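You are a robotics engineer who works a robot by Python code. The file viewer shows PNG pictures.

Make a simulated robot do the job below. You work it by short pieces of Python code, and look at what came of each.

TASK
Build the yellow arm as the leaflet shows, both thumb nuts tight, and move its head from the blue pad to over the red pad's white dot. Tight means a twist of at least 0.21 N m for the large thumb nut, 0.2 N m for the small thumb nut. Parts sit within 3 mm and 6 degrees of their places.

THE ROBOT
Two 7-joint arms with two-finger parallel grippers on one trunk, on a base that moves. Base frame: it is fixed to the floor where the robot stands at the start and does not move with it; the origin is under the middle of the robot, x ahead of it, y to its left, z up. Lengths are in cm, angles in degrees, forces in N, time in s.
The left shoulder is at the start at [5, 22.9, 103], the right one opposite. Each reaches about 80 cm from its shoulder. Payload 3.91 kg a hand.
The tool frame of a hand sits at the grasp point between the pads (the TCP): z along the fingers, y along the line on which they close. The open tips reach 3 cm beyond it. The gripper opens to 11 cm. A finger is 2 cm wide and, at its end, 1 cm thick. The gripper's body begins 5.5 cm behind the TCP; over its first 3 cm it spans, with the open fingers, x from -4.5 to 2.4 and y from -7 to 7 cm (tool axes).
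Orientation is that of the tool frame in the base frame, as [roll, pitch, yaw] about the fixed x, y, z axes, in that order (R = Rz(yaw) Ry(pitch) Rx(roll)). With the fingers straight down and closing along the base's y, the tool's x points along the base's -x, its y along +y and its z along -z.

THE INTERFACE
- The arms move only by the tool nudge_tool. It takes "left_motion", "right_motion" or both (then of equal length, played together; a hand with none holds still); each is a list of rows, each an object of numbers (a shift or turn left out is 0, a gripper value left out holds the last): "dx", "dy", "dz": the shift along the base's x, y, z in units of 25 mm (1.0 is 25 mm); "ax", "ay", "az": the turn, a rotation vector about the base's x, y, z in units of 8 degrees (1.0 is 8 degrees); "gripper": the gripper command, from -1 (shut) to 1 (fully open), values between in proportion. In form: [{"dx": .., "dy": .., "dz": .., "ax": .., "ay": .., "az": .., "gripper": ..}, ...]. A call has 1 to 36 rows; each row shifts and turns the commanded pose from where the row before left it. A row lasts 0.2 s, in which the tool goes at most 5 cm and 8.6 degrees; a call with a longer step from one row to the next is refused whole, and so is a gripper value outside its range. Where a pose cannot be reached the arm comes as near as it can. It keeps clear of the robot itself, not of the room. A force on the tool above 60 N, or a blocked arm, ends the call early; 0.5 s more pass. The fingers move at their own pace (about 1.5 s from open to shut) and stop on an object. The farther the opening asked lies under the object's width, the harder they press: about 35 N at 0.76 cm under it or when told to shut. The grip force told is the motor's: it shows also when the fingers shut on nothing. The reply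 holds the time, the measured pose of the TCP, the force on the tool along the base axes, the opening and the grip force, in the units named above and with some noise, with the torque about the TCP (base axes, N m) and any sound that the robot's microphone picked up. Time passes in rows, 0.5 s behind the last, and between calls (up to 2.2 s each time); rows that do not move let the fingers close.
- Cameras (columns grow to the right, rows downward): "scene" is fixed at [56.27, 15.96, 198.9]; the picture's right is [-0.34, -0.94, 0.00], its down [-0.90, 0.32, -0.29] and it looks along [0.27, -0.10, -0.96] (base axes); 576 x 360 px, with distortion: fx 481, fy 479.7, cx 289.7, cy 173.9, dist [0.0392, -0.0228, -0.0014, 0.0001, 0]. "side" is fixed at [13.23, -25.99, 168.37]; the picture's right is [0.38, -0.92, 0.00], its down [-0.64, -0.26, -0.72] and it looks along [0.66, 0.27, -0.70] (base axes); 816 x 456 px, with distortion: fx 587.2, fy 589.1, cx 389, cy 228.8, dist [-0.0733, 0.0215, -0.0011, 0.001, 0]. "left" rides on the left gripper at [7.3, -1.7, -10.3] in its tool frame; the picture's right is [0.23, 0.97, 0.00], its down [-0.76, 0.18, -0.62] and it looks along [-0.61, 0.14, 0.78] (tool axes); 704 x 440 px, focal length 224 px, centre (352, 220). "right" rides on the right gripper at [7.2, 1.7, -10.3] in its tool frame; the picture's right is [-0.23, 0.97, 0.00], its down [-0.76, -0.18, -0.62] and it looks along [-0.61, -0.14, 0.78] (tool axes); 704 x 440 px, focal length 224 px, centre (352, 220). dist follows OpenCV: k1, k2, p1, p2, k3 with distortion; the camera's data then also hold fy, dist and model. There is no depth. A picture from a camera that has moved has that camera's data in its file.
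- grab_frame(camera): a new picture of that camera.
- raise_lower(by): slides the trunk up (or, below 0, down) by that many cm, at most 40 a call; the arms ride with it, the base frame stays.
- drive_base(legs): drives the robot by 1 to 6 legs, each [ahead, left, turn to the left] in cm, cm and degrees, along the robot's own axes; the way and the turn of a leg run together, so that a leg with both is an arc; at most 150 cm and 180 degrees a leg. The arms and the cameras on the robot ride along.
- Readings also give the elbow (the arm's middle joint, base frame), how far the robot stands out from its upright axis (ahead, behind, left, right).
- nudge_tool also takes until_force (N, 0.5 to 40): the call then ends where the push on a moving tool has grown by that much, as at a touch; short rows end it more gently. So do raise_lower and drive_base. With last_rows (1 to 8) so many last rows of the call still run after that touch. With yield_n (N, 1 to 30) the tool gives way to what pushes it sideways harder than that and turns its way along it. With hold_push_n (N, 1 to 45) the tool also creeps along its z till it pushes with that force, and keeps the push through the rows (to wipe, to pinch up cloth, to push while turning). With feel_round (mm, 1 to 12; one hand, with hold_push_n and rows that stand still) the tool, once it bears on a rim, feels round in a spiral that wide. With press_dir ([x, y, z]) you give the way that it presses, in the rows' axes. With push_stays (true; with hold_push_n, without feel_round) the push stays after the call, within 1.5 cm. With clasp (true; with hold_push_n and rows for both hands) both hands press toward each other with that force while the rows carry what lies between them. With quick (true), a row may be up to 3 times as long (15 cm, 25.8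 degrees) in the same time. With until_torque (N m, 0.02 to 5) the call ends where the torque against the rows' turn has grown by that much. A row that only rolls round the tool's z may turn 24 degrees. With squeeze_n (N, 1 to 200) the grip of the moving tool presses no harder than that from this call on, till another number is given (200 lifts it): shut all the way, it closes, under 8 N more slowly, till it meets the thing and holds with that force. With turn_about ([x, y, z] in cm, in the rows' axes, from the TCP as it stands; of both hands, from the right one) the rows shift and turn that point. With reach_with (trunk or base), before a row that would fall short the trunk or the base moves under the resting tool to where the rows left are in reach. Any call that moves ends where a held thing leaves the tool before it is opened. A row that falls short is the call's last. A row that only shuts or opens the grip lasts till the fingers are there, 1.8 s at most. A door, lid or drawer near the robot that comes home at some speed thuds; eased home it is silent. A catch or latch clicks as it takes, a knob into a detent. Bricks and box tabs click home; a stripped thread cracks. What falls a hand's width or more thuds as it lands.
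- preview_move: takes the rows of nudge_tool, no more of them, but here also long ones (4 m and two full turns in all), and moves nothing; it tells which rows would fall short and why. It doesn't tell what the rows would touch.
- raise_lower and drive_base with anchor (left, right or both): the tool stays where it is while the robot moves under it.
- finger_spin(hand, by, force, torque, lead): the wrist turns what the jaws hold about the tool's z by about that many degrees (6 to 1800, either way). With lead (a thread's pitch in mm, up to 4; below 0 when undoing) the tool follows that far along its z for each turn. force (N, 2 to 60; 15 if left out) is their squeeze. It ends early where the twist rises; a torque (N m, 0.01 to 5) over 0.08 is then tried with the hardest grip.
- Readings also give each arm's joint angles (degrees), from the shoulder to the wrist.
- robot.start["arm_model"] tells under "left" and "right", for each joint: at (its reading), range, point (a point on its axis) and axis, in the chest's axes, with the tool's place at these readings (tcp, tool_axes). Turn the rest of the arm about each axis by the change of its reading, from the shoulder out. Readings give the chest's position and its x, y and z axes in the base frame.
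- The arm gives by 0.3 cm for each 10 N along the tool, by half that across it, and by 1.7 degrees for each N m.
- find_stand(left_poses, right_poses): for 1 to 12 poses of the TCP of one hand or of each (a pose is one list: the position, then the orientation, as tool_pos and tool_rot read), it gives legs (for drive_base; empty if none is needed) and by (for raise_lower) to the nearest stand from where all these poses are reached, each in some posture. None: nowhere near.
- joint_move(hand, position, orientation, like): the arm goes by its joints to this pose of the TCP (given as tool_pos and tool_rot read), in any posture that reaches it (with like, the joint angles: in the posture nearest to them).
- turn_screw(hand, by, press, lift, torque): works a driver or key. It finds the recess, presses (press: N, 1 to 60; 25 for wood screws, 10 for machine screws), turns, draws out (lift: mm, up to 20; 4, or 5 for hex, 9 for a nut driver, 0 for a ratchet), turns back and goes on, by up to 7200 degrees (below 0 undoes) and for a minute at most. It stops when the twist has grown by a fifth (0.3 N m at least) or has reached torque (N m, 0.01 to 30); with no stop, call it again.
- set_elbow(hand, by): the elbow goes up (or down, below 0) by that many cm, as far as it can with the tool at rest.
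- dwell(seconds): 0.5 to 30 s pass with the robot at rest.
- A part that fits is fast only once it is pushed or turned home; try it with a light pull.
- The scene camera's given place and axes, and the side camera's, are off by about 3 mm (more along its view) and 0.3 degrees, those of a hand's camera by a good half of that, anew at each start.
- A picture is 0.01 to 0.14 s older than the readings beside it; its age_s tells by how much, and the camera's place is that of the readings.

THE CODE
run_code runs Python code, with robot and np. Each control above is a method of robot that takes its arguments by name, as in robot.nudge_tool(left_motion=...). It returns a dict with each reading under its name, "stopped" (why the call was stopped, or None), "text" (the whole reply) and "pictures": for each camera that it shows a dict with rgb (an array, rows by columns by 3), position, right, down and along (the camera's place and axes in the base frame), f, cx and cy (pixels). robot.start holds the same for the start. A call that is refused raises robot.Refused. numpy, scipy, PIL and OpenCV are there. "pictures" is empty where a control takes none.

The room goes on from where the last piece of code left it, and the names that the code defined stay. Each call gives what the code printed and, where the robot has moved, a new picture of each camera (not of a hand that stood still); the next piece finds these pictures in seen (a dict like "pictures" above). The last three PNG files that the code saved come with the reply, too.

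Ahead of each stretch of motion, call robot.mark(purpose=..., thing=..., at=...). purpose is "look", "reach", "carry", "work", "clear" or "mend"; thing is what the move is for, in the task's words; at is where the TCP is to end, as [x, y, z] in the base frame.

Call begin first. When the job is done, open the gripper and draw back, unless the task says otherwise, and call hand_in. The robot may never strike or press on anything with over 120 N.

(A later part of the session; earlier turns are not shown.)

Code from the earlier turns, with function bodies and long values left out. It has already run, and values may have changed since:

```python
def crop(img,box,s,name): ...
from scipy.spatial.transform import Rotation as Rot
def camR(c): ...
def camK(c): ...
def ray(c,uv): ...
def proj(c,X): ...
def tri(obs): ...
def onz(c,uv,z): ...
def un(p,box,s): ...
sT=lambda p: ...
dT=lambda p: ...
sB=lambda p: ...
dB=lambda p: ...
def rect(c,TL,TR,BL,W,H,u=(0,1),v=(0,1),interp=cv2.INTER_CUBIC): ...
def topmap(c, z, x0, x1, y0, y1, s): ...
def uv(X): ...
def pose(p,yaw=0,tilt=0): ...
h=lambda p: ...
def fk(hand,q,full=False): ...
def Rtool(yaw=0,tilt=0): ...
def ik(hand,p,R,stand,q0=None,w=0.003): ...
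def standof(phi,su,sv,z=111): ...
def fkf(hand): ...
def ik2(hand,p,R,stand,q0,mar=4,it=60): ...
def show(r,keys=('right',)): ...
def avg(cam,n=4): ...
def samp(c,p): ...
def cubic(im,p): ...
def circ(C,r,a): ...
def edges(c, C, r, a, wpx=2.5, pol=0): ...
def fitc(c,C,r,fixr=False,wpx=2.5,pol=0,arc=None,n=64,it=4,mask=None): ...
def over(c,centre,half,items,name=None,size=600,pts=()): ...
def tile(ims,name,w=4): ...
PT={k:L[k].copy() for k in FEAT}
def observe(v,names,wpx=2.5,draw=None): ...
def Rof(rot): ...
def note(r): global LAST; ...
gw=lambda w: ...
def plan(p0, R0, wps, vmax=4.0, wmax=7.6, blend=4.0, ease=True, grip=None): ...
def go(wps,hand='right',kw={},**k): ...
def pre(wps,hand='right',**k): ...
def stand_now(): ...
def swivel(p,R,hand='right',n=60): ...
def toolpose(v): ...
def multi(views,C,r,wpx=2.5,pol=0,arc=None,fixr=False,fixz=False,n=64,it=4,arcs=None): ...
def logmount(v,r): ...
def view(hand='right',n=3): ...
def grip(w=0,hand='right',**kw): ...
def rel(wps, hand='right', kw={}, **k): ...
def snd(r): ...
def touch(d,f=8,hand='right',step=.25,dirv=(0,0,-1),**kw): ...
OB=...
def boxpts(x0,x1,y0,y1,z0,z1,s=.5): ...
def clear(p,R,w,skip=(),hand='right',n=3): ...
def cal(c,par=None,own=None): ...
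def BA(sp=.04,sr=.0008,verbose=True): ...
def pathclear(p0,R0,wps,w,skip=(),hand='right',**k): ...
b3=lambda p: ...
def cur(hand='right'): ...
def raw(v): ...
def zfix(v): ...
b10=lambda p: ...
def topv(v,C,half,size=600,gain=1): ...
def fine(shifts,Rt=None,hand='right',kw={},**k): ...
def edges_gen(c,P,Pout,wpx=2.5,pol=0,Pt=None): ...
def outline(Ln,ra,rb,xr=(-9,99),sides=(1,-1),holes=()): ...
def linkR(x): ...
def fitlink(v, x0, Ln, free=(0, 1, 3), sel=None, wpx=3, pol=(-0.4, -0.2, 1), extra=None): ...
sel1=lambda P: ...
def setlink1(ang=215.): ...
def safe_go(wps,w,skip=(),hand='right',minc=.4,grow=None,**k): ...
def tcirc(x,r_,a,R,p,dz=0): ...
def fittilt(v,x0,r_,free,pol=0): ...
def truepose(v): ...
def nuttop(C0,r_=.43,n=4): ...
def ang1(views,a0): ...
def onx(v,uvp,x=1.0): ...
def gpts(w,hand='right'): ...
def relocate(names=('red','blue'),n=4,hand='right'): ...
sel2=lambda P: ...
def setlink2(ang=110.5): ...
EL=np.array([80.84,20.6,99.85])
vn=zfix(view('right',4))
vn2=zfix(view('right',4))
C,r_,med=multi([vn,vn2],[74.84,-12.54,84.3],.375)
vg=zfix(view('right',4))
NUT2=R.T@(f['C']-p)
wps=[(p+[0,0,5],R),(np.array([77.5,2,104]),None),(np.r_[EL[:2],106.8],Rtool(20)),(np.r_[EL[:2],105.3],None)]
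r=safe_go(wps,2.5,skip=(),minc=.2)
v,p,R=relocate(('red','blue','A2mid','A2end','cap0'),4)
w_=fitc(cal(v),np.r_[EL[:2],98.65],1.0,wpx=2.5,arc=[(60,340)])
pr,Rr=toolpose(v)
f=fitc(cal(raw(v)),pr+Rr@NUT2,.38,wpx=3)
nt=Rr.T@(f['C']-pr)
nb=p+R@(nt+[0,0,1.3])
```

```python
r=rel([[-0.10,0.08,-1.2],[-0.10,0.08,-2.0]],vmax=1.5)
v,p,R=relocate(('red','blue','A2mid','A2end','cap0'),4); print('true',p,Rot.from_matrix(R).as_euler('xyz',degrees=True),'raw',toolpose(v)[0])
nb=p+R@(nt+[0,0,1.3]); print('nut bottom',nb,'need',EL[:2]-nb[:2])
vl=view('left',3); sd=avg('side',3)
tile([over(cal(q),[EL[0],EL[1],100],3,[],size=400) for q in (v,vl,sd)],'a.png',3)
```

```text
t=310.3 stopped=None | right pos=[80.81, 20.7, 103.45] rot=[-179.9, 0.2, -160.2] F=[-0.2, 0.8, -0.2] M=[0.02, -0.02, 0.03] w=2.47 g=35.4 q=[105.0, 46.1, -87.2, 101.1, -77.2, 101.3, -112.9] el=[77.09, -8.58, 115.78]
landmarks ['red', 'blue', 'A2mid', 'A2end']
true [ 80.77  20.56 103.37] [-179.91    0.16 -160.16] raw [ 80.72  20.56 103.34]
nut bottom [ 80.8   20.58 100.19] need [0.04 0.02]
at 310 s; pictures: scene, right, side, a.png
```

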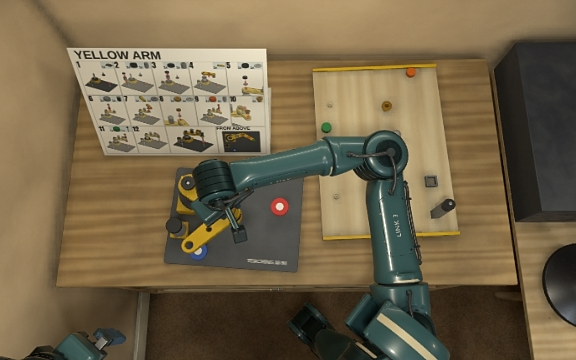

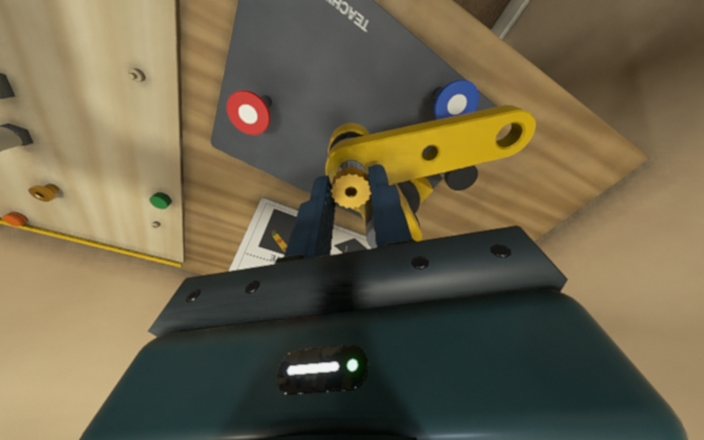

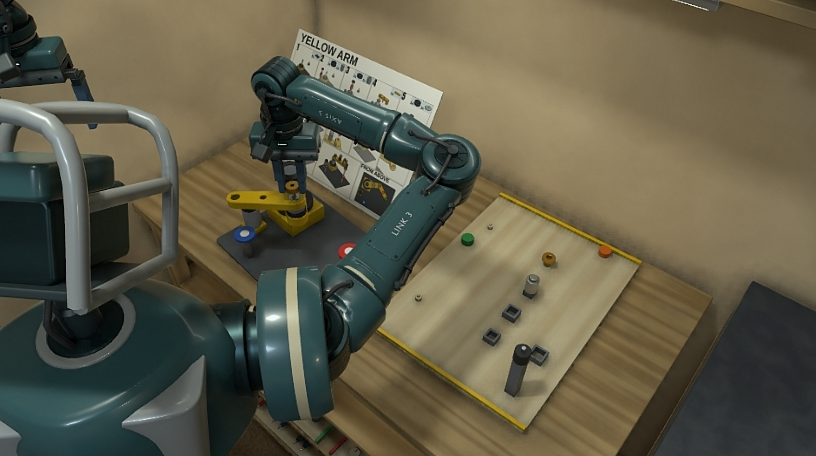

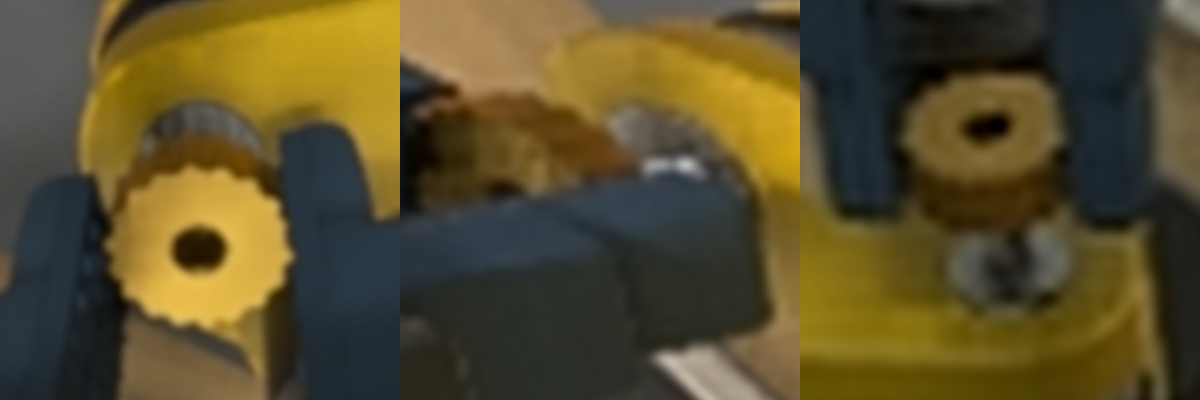

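```python
r=touch(1.6,4,step=.12,dirv=(0.015,0.008,-1))
v,p,R=relocate(('red','blue','A2mid','A2end'),4); print('true',p,Rot.from_matrix(R).as_euler('xyz',degrees=True),'raw',toolpose(v)[0])
pr,Rr=toolpose(v); f=fitc(cal(raw(v)),pr+Rr@NUT2,.38,wpx=3); print('nut tool',Rr.T@(f['C']-pr))
vl=view('left',3); sd=avg('side',3)
tile([over(cal(q),[EL[0],EL[1],100],3,[],size=400) for q in (v,vl,sd)],'a.png',3)
```

```text
t=312.2 stopped=stopped in row 7 (right hand): the force on the tool changed by as much as was asked; the commanded pose now lies on the row's line, as far along as the tool got | right pos=[80.85, 20.63, 102.92] rot=[-179.9, 0.2, -160.2] F=[0.4, -0.3, -0.7] M=[-0.04, -0.03, 0.0] w=2.47 g=35.2 q=[104.5, 46.2, -87.2, 101.4, -77.6, 100.9, -112.9] el=[77.29, -8.46, 115.7]
   >> stopped in row 7 (right hand): the force on the tool changed by as much as was asked; the commanded pose now lies on the row's line, as far along as the tool got
landmarks ['red', 'blue', 'A2mid', 'A2end']
true [ 80.81  20.6  102.91] [-179.86    0.19 -160.1 ] raw [ 80.87  20.61 102.88]
nut tool [-0.03  0.01  1.88]
at 312 s; pictures: scene, right, side, a.png
```

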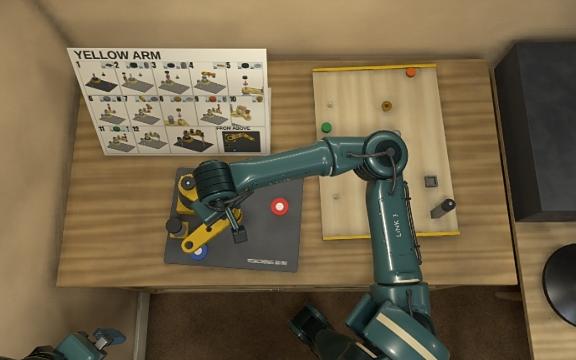

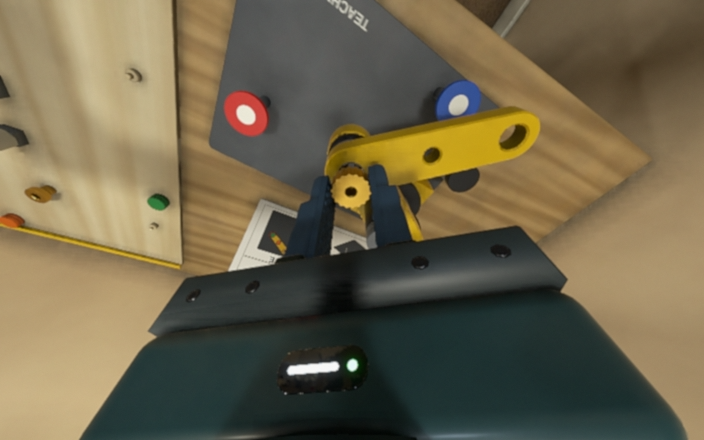

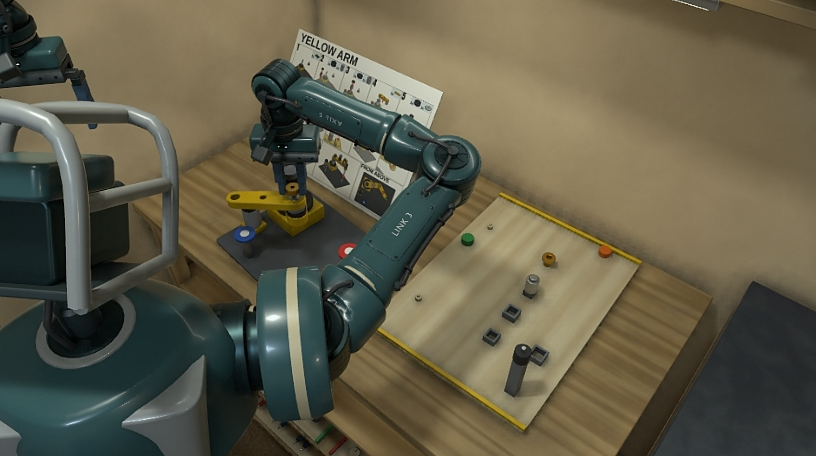

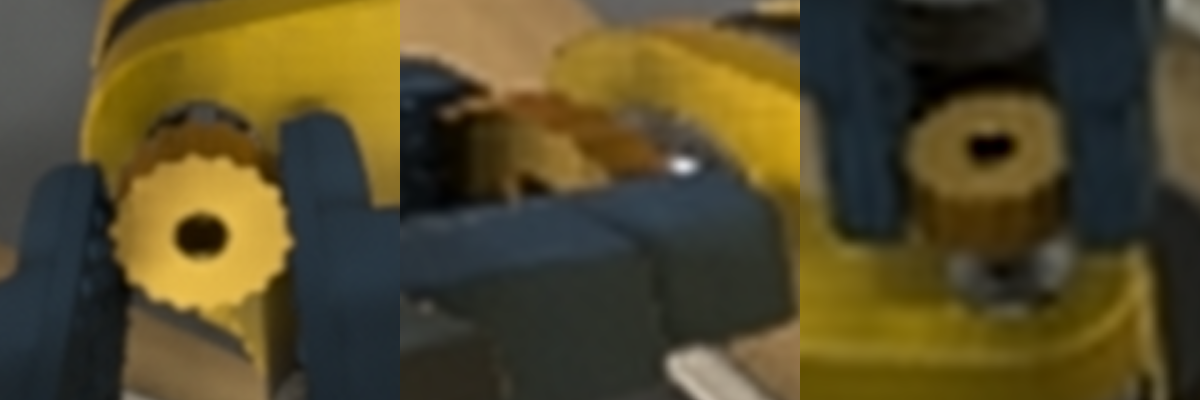

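```python
robot.mark(purpose='work',thing='small thumb nut',at=[80.84,20.6,101.9])
rows=[dict(az=-1.0)]+[dict(az=-2.0)]*15+[dict(az=-1.0)]
print(robot.preview_move(right_motion=rows)['text'])
r=note(robot.nudge_tool(right_motion=rows,hold_push_n=5,until_torque=0.15)); show(r); snd(r)
v,p,R=relocate(('red','blue','A2mid','A2end','cap0'),4); print('true',p,Rot.from_matrix(R).as_euler('xyz',degrees=True),'raw',toolpose(v)[0])
pr,Rr=toolpose(v); f=fitc(cal(raw(v)),pr+Rr@NUT2,.38,wpx=3); print('nut tool',Rr.T@(f['C']-pr))
vl=view('left',3); sd=avg('side',3)
tile([over(cal(q),[EL[0],EL[1],100],3,[],size=400) for q in (v,vl,sd)],'a.png',3)
```

```text
every row is in reach
t=316.1 stopped=None | right pos=[80.64, 20.53, 102.34] rot=[-180.0, -0.1, -56.2] F=[4.3, -0.3, 6.7] M=[-0.07, 0.05, 0.01] w=2.47 g=35.2 q=[110.8, 46.2, -96.4, 101.8, -74.4, 95.6, 142.1] el=[76.41, -8.76, 117.59]
landmarks ['A2mid']
true [ 80.83  20.57 102.4 ] [-179.95   -0.12  -56.12] raw [ 80.83  20.58 102.42]
nut tool [0.05 0.03 1.88]
at 316 s; pictures: scene, right, side, a.png
```

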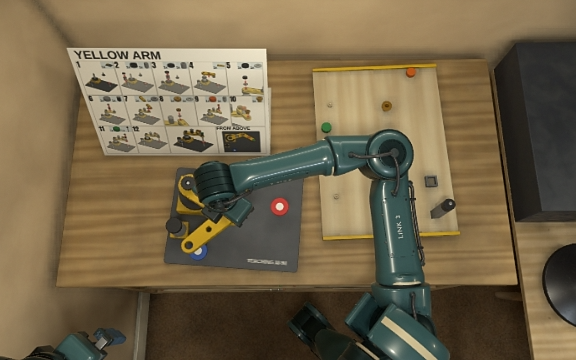

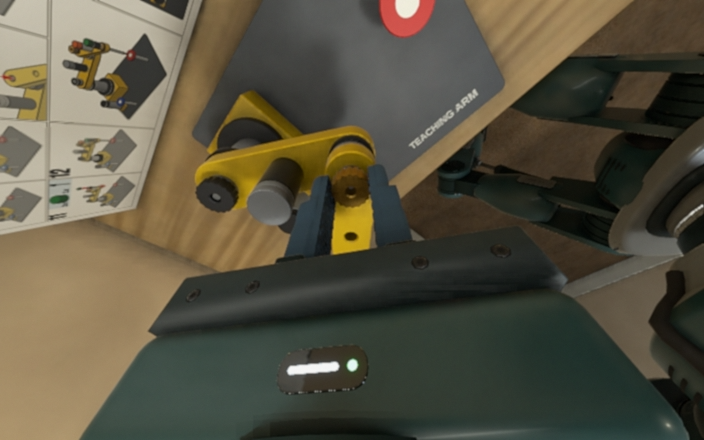

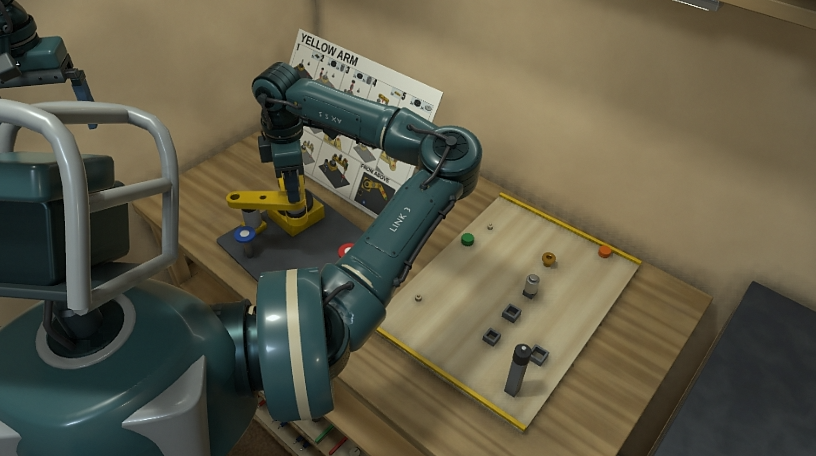

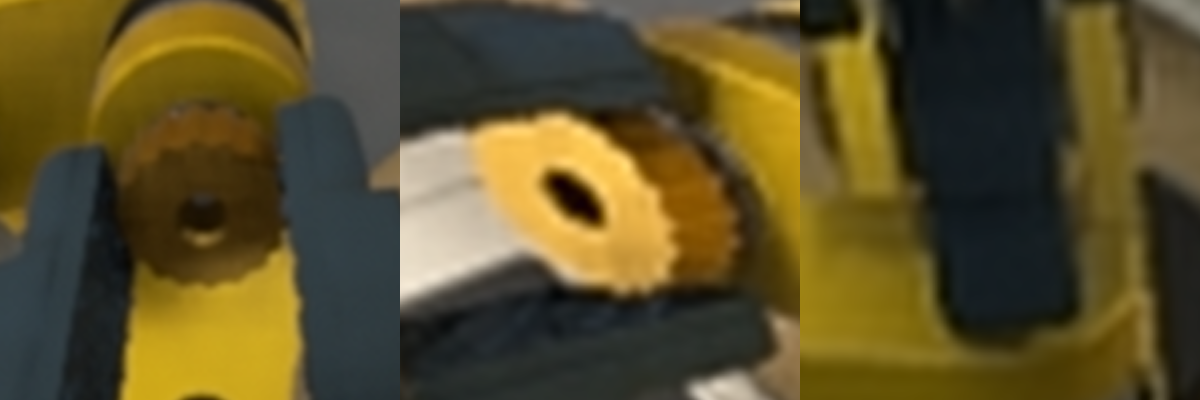

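```python
r=note(robot.finger_spin(hand='right',by=1440,force=15,torque=0.08,lead=1.0)); show(r); snd(r)
v,p,R=relocate(('red','blue','A2mid','A2end','cap0'),4); print('true',p,Rot.from_matrix(R).as_euler('xyz',degrees=True),'raw',toolpose(v)[0])
vl=view('left',3); sd=avg('side',3)
tile([over(cal(q),[EL[0],EL[1],100],3,[],size=400) for q in (v,vl,sd)],'a.png',3)
```

```text
t=381.4 stopped=None | right pos=[80.89, 20.52, 102.15] rot=[-179.7, -0.9, -66.7] F=[0.0, 0.3, 0.0] M=[-0.02, -0.02, 0.01] w=3.93 g=0.1 q=[85.9, 43.0, -63.8, 101.9, -88.7, 114.1, 155.6] el=[77.73, -6.91, 109.46]
   >> fingers rolled: 1090.0
   >> strokes: 7
landmarks ['A2mid']
true [ 80.83  20.61 102.09] [-179.79   -0.87  -66.83] raw [ 80.84  20.68 102.15]
at 381 s; pictures: scene, right, side, a.png
```

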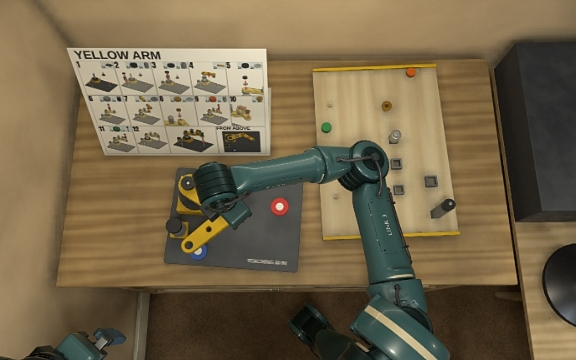

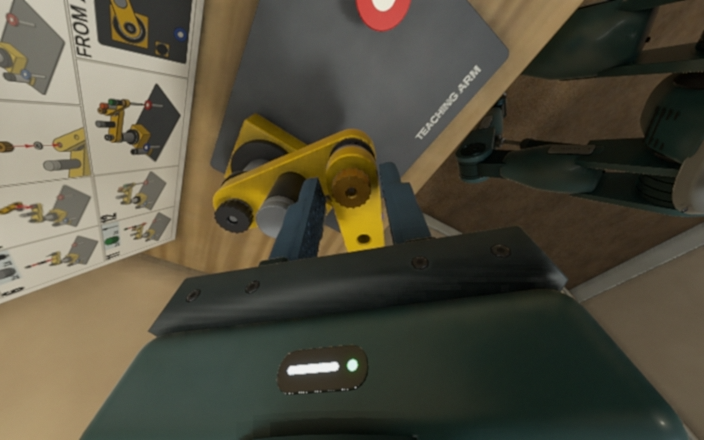

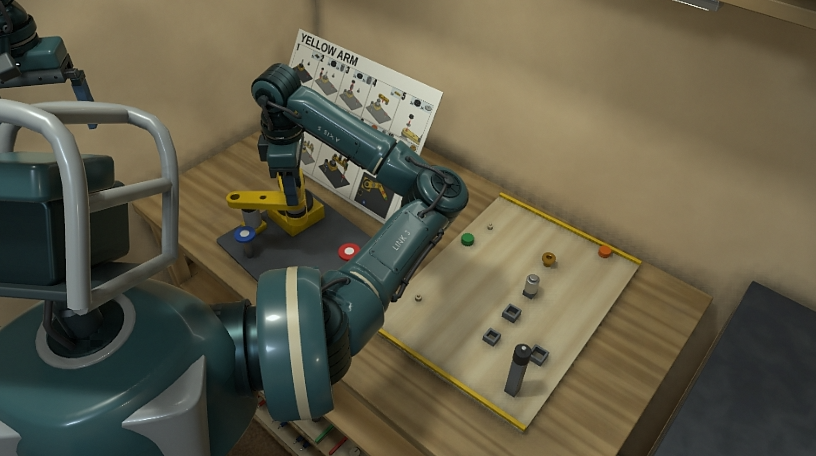

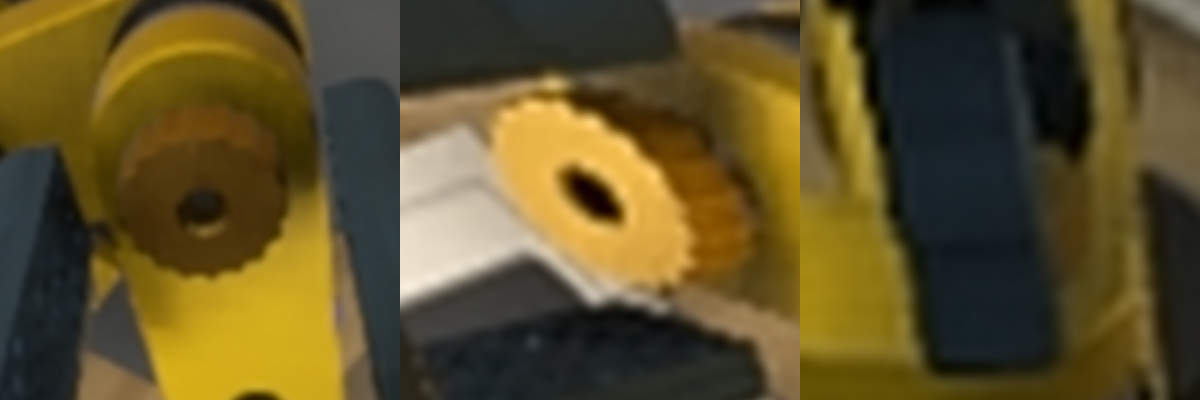

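```python
print(r['text'][-600:])
C,r_,med=multi([v,vl],[80.84,20.6,100.2],.38); print('nut top',C,r_,med)
f=fitc(cal(vl),[80.84,20.6,100.2],.38); print(f['C'],f['r'],f['inl'])
for q in (vl,sd,avg('scene',3)):
    f=fitc(cal(q),PT['A2end'],.82,wpx=3); print(q['cam'],f['C'],f['r'],f['inl'])
```

```text
ght_tool_pos: [80.89, 20.52, 102.15]
right_tool_rot: [-179.7, -0.9, -66.7]
right_wrist_force: [0.0, 0.3, 0.0]
right_mean force: [0.33, -0.09, -0.05]
right_moment: [-0.02, -0.02, 0.01]
right_width: 3.93
right_finger_force: 0.1
right_joint angles: [85.9, 43.0, -63.8, 101.9, -88.7, 114.1, 155.6]
right_elbow: [77.73, -6.91, 109.46]
trunk travel left (down, up): [-32.0, 18.3]
robot x, y, heading: [31.61, 15.39, 30.3]
stands out: [50.8, 29.5, 42.0, 49.9]
chest position: [31.6, 15.6, 109.92]
chest axes: [[0.8628, 0.5056, 0.0], [-0.5056, 0.8628, 0.0], [0.0, 0.0, 1.0]]
fingers rolled: 1090.0
strokes: 7
nut top [ 80.78  20.62 100.13] 0.3263799105425673 0.1322690050389761
[ 80.69  20.61 100.2 ] 0.3551705197920262 0.96875
left [76.8  30.94 98.47] 0.8303749075773426 0.90625
side [76.98 30.87 98.47] 0.8345066758075207 1.0
scene [76.97 30.88 98.47] 0.8670214774933622 1.0
at 381 s; pictures: none, as the robot has not moved
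```

```python
r=note(robot.finger_spin(hand='right',by=900,force=15,torque=0.08,lead=1.0)); show(r); snd(r)
v,p,R=relocate(('red','blue','A2mid','A2end','cap0'),4); print('true',p,Rot.from_matrix(R).as_euler('xyz',degrees=True),'raw',toolpose(v)[0])
vl=view('left',3); sd=avg('side',3)
tile([over(cal(q),[EL[0],EL[1],100],3,[],size=400) for q in (v,vl,sd)],'a.png',3)
for q in (vl,sd,avg('scene',3)):
    f=fitc(cal(q),PT['A2end'],.82,wpx=3); print(q['cam'],f['C'],f['r'],f['inl'])
```

```text
t=404.4 stopped=the twist at the wrist rose to the torque asked for | right pos=[80.86, 20.56, 102.17] rot=[179.6, 0.4, 109.3] F=[-0.5, -1.0, -0.1] M=[0.02, 0.0, 0.01] w=3.92 g=0.0 q=[84.6, 42.6, -62.0, 102.0, -89.5, 115.0, -20.5] el=[77.84, -6.35, 108.59]
   >> fingers rolled: 61.0
   >> strokes: 2
   >> stopped: the twist at the wrist rose to the torque asked for
landmarks ['red', 'A2mid']
true [ 80.77  20.55 102.11] [179.62   0.53 109.27] raw [ 80.77  20.55 102.1 ]
left [76.8  30.94 98.47] 0.833706999776965 0.953125
side [76.98 30.87 98.47] 0.8322227328260343 1.0
scene [76.97 30.89 98.47] 0.8688690547579458 1.0
at 404 s; pictures: scene, right, side, a.png
```

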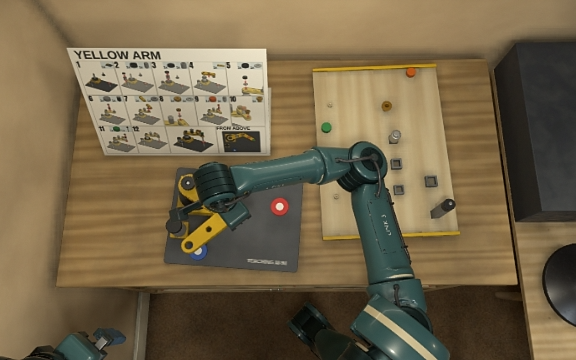

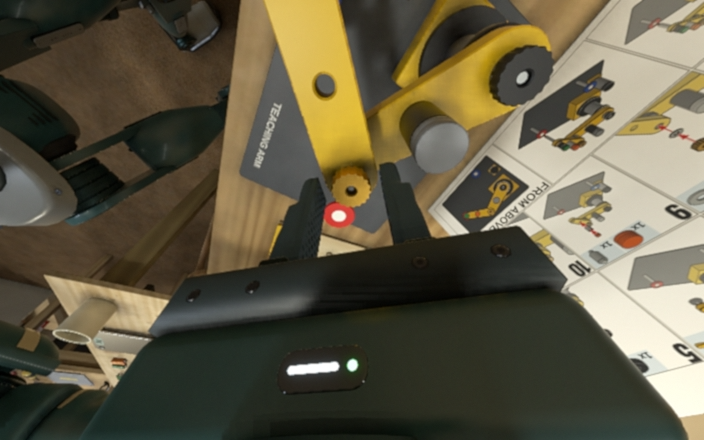

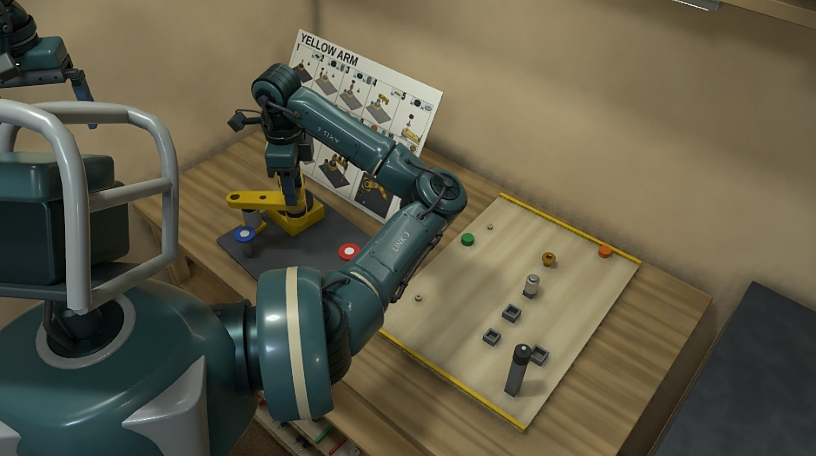

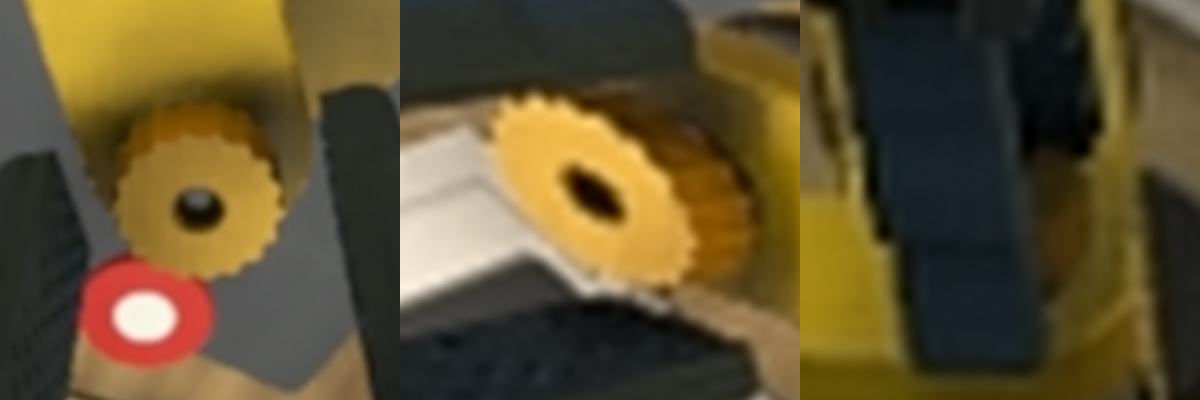

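```python
pr,Rr=toolpose(v)
C,r_,med=multi([v,vl],[80.84,20.6,100.15],.38); print('nut top',C,r_,med)
for z in (100.1,100.2):
    f=fitc(cal(v),np.r_[EL[:2],z],1.22,wpx=2,arc=[(200,380)]); g=fitc(cal(v),np.r_[EL[:2],z],.38,wpx=2); print(z,R.T@(f['C']-p),f['r'],R.T@(g['C']-p),g['r'],g['inl'])
print(R.T@(np.r_[EL[:2],99.6]-p))
```

```text
nut top [80.84 20.45 99.99] 0.37495748853522065 0.2080990894222396
100.1 [-0.11  0.01  2.01] 1.212340100969079 [-0.06  0.03  2.01] 0.37856587037309364 0.96875
100.2 [-0.04  0.03  1.91] 1.2079352614157006 [-0.    0.04  1.91] 0.37553459983471443 0.96875
[0.05 0.07 2.51]
at 404 s; pictures: none, as the robot has not moved
```

```python
r=grip(0,squeeze_n=200); snd(r)
v0=view('right',2)
rows=[dict(az=-3/8)]*24
r=note(robot.nudge_tool(right_motion=rows,until_torque=0.27)); show(r); snd(r)
v=view('right',3); vl=view('left',3); sd=avg('side',3)
ms=[robot.grab_frame(camera='scene')['right_moment'] for i in range(6)]; print(np.array(ms), np.mean(ms,0))
tile([over(cal(q),[EL[0],EL[1],100],3,[],size=400) for q in (v0,v,vl)],'a.png',3)
for q in (vl,sd,avg('scene',3)):
    f=fitc(cal(q),PT['A2end'],.82,wpx=3); print(q['cam'],f['C'],f['r'],f['inl'])
```

```text
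t=405.2 stopped=None | right pos=[80.86, 20.56, 102.17] rot=[179.6, 0.4, 109.2] F=[1.0, 0.0, -0.6] M=[0.03, 0.02, -0.03] w=2.46 g=34.7 q=[84.6, 42.6, -62.0, 102.0, -89.5, 115.0, -20.4] el=[77.84, -6.35, 108.59]
t=410.4 stopped=None | right pos=[80.86, 20.57, 102.15] rot=[179.6, 0.6, 37.6] F=[-0.8, 0.6, -0.7] M=[0.07, 0.02, 0.18] w=2.45 g=34.3 q=[100.9, 46.0, -83.6, 101.3, -79.3, 102.9, 49.7] el=[77.41, -8.26, 114.5]
Traceback (most recent call last):
  File "code110", line 6, in <module>
    ms=[robot.grab_frame(camera='scene')['right_moment'] for i in range(6)]; print(np.array(ms), np.mean(ms,0))
        ~~~~~~~~~~~~~~~~~~~~~~~~~~~~~~~~^^^^^^^^^^^^^^^^
KeyError: 'right_moment'
at 410 s; pictures: scene, right, side
```

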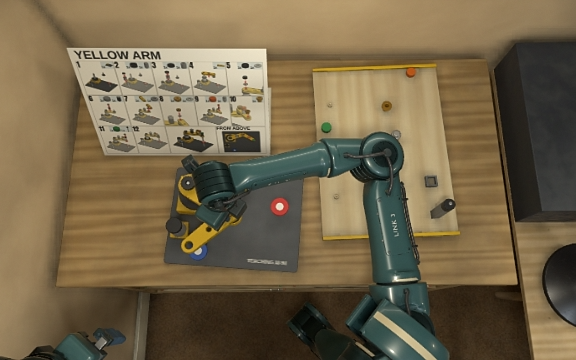

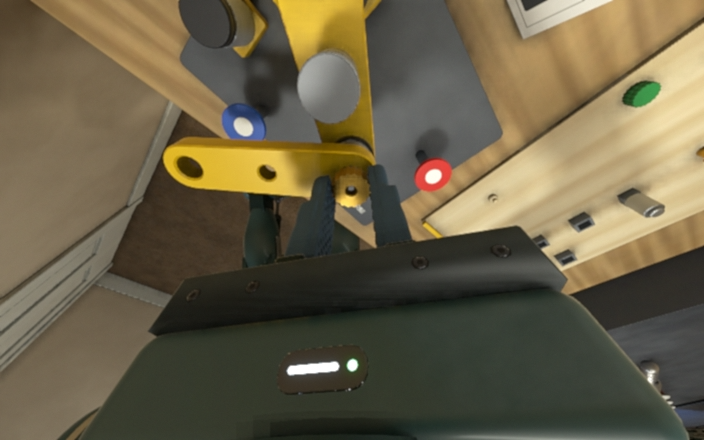

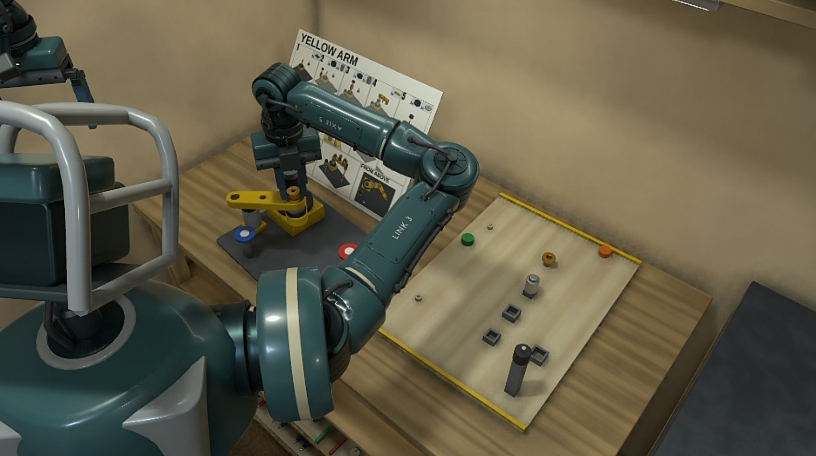

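```python
for q in (vl,sd,avg('scene',3)):
    f=fitc(cal(q),PT['A2end'],.82,wpx=3); print(q['cam'],f['C'],f['r'],f['inl'])
rows=[dict(az=-3/8)]*14
r=note(robot.nudge_tool(right_motion=rows,until_torque=0.14)); show(r); snd(r)
v=view('right',3); vl=view('left',3); sd=avg('side',3)
tile([over(cal(q),[EL[0],EL[1],100],3,[],size=400) for q in (v0,v,vl)],'a.png',3)
for q in (vl,sd,avg('scene',3)):
    f=fitc(cal(q),PT['A2end'],.82,wpx=3); print(q['cam'],f['C'],f['r'],f['inl'])
```

```text
left [76.81 30.95 98.47] 0.8344089194078367 0.984375
side [76.98 30.87 98.47] 0.8294487106470837 1.0
scene [76.97 30.88 98.47] 0.8697222243762762 1.0
t=414.3 stopped=None | right pos=[80.84, 20.61, 102.22] rot=[179.7, 0.8, -3.9] F=[-3.1, 0.8, -0.3] M=[0.04, 0.03, 0.27] w=2.46 g=34.8 q=[101.9, 46.3, -85.6, 101.2, -78.4, 101.3, 90.7] el=[77.34, -8.5, 114.82]
left [76.82 30.95 98.47] 0.8271422526291663 0.9375
side [76.99 30.87 98.47] 0.8316026764070231 1.0
scene [76.97 30.88 98.47] 0.8640688055380574 1.0
at 414 s; pictures: scene, right, side, a.png
```

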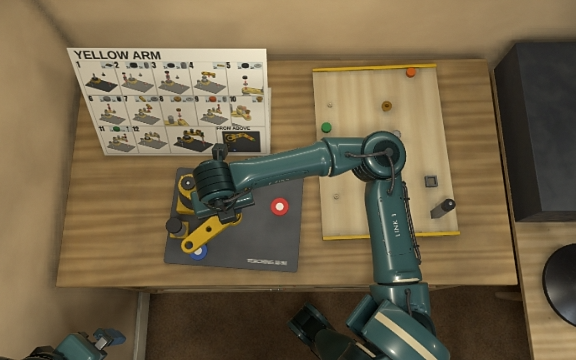

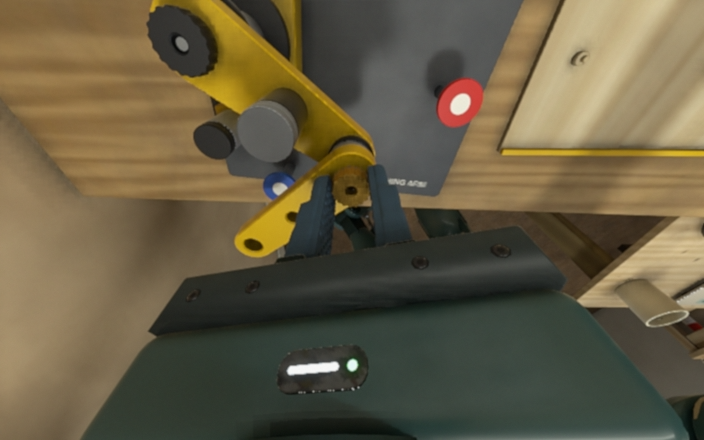

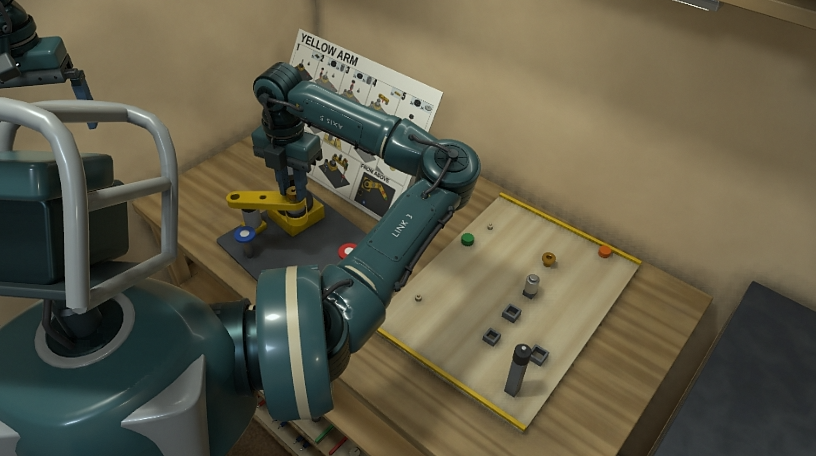

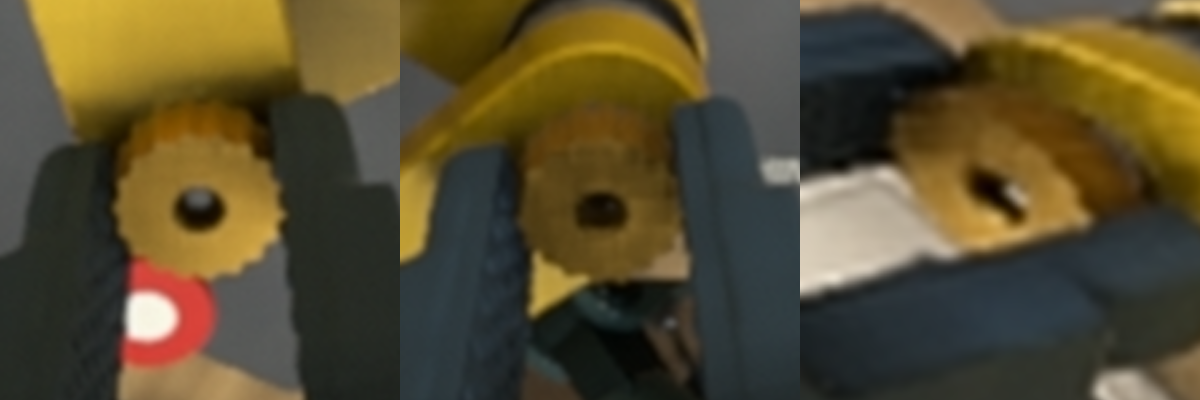

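```python
rows=[dict(az=-3/8)]*4
r=note(robot.nudge_tool(right_motion=rows,until_torque=0.1)); show(r); snd(r)
```

```text
t=415.3 stopped=None | right pos=[80.85, 20.6, 102.22] rot=[179.8, 0.9, -16.2] F=[0.5, 0.6, -0.4] M=[-0.01, 0.02, 0.25] w=2.46 g=35.2 q=[102.2, 46.4, -86.0, 101.2, -78.1, 100.9, 102.8] el=[77.52, -8.3, 114.93]
at 415 s; pictures: scene, right, side
```

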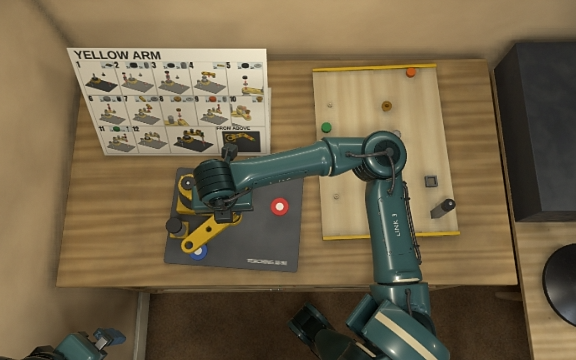

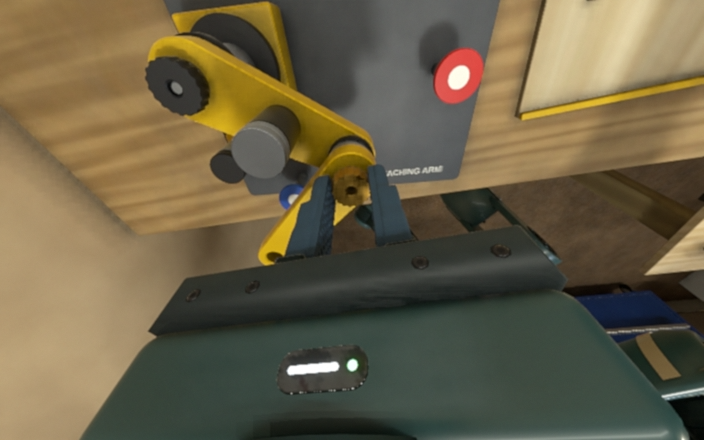

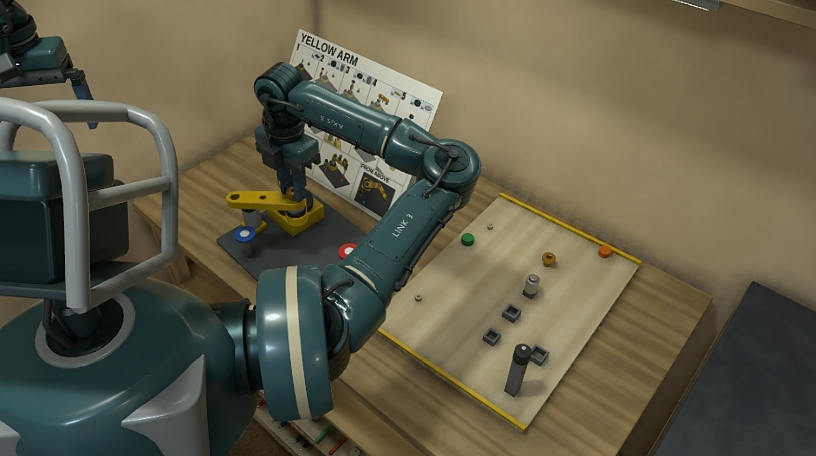

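```python
for i in range(2):
    r=note(robot.dwell(seconds=0.5)); print(r['right_moment'],r['right_wrist_force']); snd(r)
v=view('right',3); vl=view('left',3); sd=avg('side',3)
for q in (vl,sd,avg('scene',3)):
    f=fitc(cal(q),PT['A2end'],.82,wpx=3); print(q['cam'],f['C'],f['r'],f['inl'])
# small motor from the fixed cameras
sc=avg('scene',6); sd=avg('side',6)
M=np.array([88.33,-23.55,87.5])
tile([over(cal(q),M-[0,0,2],4,[],size=450) for q in (sc,sd,v)]+[over(cal(q),M-[0,0,2],4,[(M,.4),(M-[0,0,.6],1.2),(np.r_[M[:2],84.2],1.2)],size=450) for q in (sc,sd,v)],'a.png',3)
```

```text
[0.01, 0.06, 0.09] [0.1, 0.1, -0.3]
[0.05, -0.01, 0.05] [0.5, 0.5, -0.3]
left [76.8  30.96 98.47] 0.823274712211123 0.890625
side [76.97 30.88 98.47] 0.8323178557026656 1.0
scene [76.97 30.89 98.47] 0.8685969597125286 1.0
at 416 s; pictures: scene, side, a.png
```

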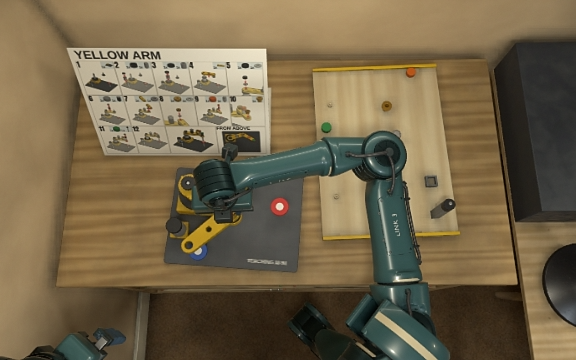

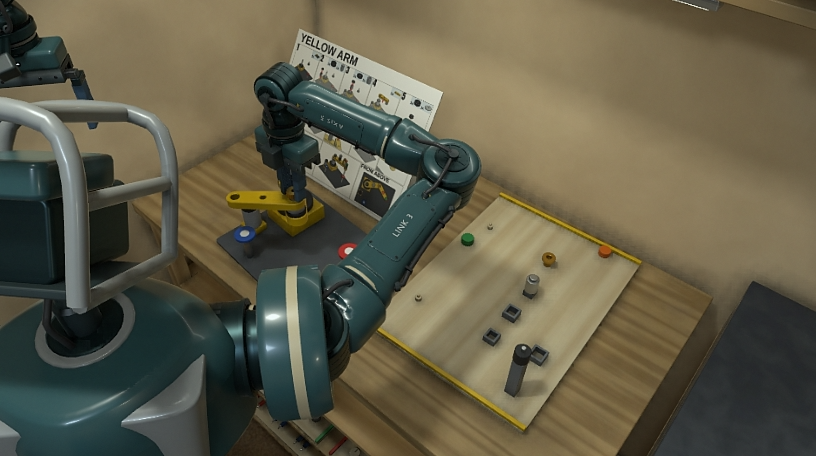

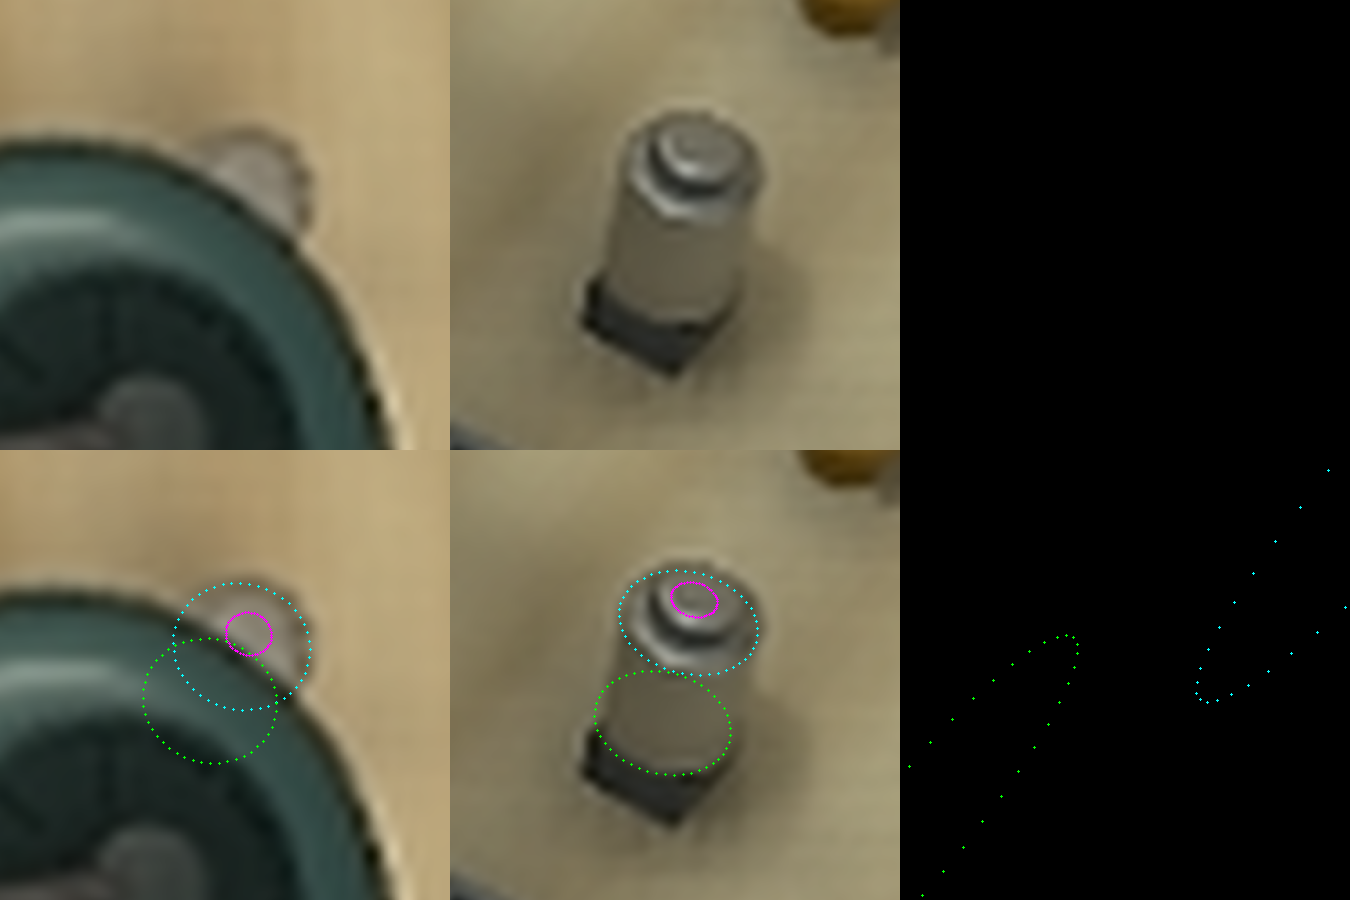

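```python
rows=[dict(az=-2.5/8)]*11
r=note(robot.nudge_tool(right_motion=rows,until_torque=0.27)); show(r); snd(r)
v2=view('right',3); vl=view('left',3); sd=avg('side',3)
for q in (vl,sd,avg('scene',3)):
    f=fitc(cal(q),PT['A2end'],.82,wpx=3); print(q['cam'],f['C'],f['r'],f['inl'])
tile([over(cal(q),[EL[0],EL[1],100],2,[],size=400) for q in (v0,v,v2)],'a.png',3)
```

```text
t=417.6 stopped=stopped in row 3 (right hand): the torque grew by the amount asked; the commanded pose is now the measured one | right pos=[80.81, 20.61, 102.21] rot=[179.7, 0.5, -22.0] F=[-1.0, -0.1, -0.5] M=[0.0, 0.01, -0.08] w=2.5 g=34.8 q=[102.4, 46.5, -86.2, 101.6, -78.4, 100.7, 108.9] el=[77.35, -8.72, 115.29]
   >> stopped in row 3 (right hand): the torque grew by the amount asked; the commanded pose is now the measured one
left [76.79 30.94 98.47] 0.8353230587985739 0.890625
side [76.94 30.88 98.47] 0.8399726589573632 0.953125
scene [76.96 30.88 98.47] 0.8741089275477211 1.0
at 418 s; pictures: scene, right, side, a.png
```

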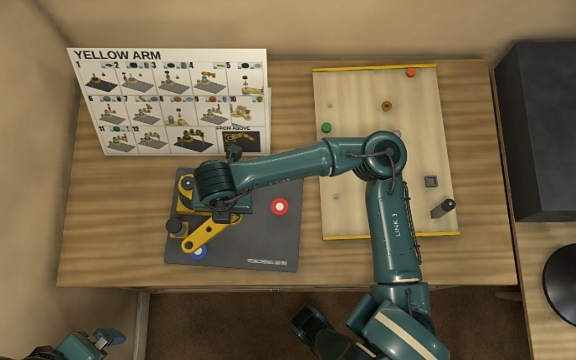

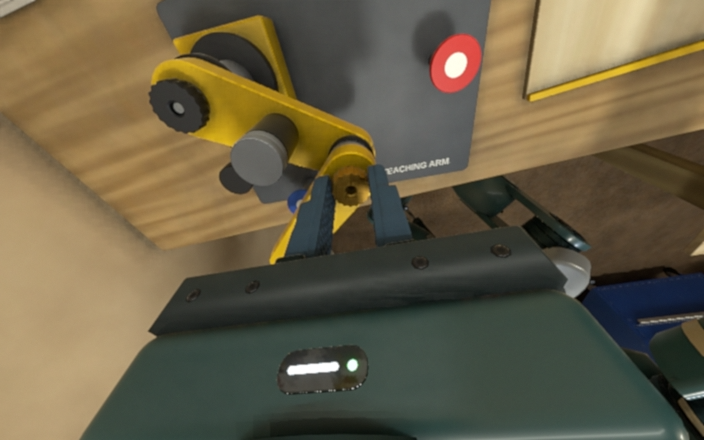

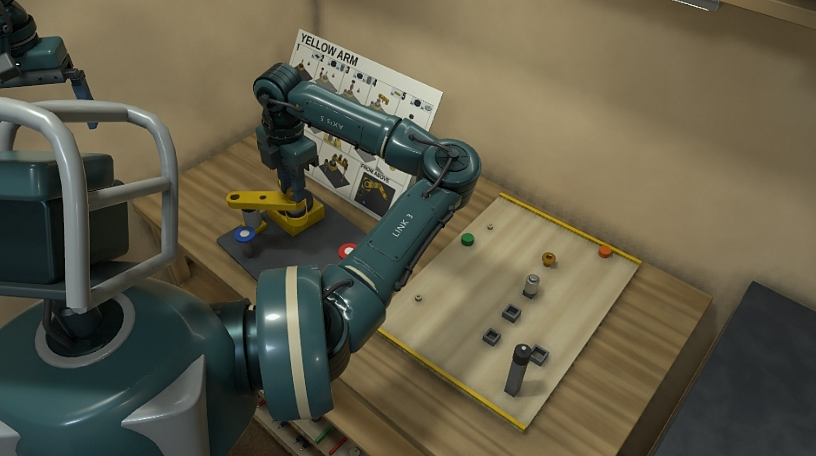

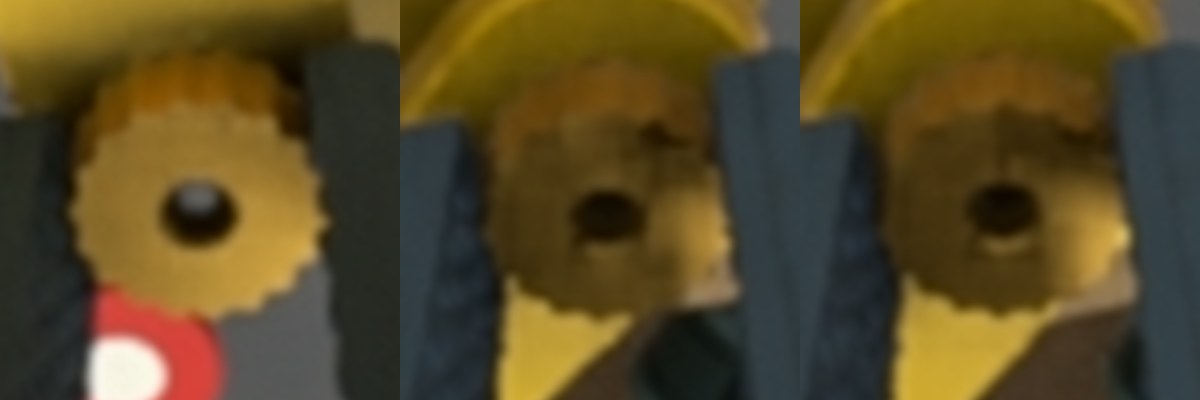

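```python
robot.mark(purpose='clear',thing='small thumb nut',at=[80.84,20.6,105.5])
r=grip(4.0); snd(r)
OB['Anut']=(80.84,20.6,1.25,100.15)
robot.mark(purpose='reach',thing='small motor',at=[88.33,-23.55,87.8])
p,R=cur()
wps=[(p+[0,0,3.5],R),(np.array([84,0,103]),Rtool(-115)),(np.array([88.33,-23.55,97.0]),Rtool(-40)),(np.array([88.33,-23.55,92.5]),None)]
r=safe_go(wps,4.4,skip=(),minc=.1,grow=(4,4.6))
vm=zfix(view('right',4)); p,R=toolpose(vm); print(p)
sd=avg('side',4)
over(cal(vm),M-[0,0,1],4,[(M,.65),(M-[0,0,.5],1.2),(np.r_[M[:2],84.2],1.2)],'a.png',size=700)
```

```text
t=418.1 stopped=None | right pos=[80.81, 20.61, 102.21] rot=[179.7, 0.5, -21.6] F=[0.7, -0.6, -0.1] M=[0.03, -0.03, -0.01] w=3.98 g=0.0 q=[102.4, 46.5, -86.1, 101.6, -78.4, 100.8, 108.4] el=[77.35, -8.72, 115.29]
[(0.9, 'finger', 'Anut', 0), (1.5, 'finger', 'Amotor', 0)] every row is in reach
t=424.4 stopped=None | right pos=[88.54, -23.56, 92.24] rot=[-179.8, 0.2, 139.8] F=[-0.5, 0.0, 0.2] M=[0.03, 0.02, -0.01] w=4.59 g=0.0 q=[88.7, 101.8, -85.8, 88.6, -90.0, 92.8, -122.6] el=[58.85, -30.22, 109.69]
[ 88.47 -23.48  92.28]
at 424 s; pictures: scene, right, side, a.png
```

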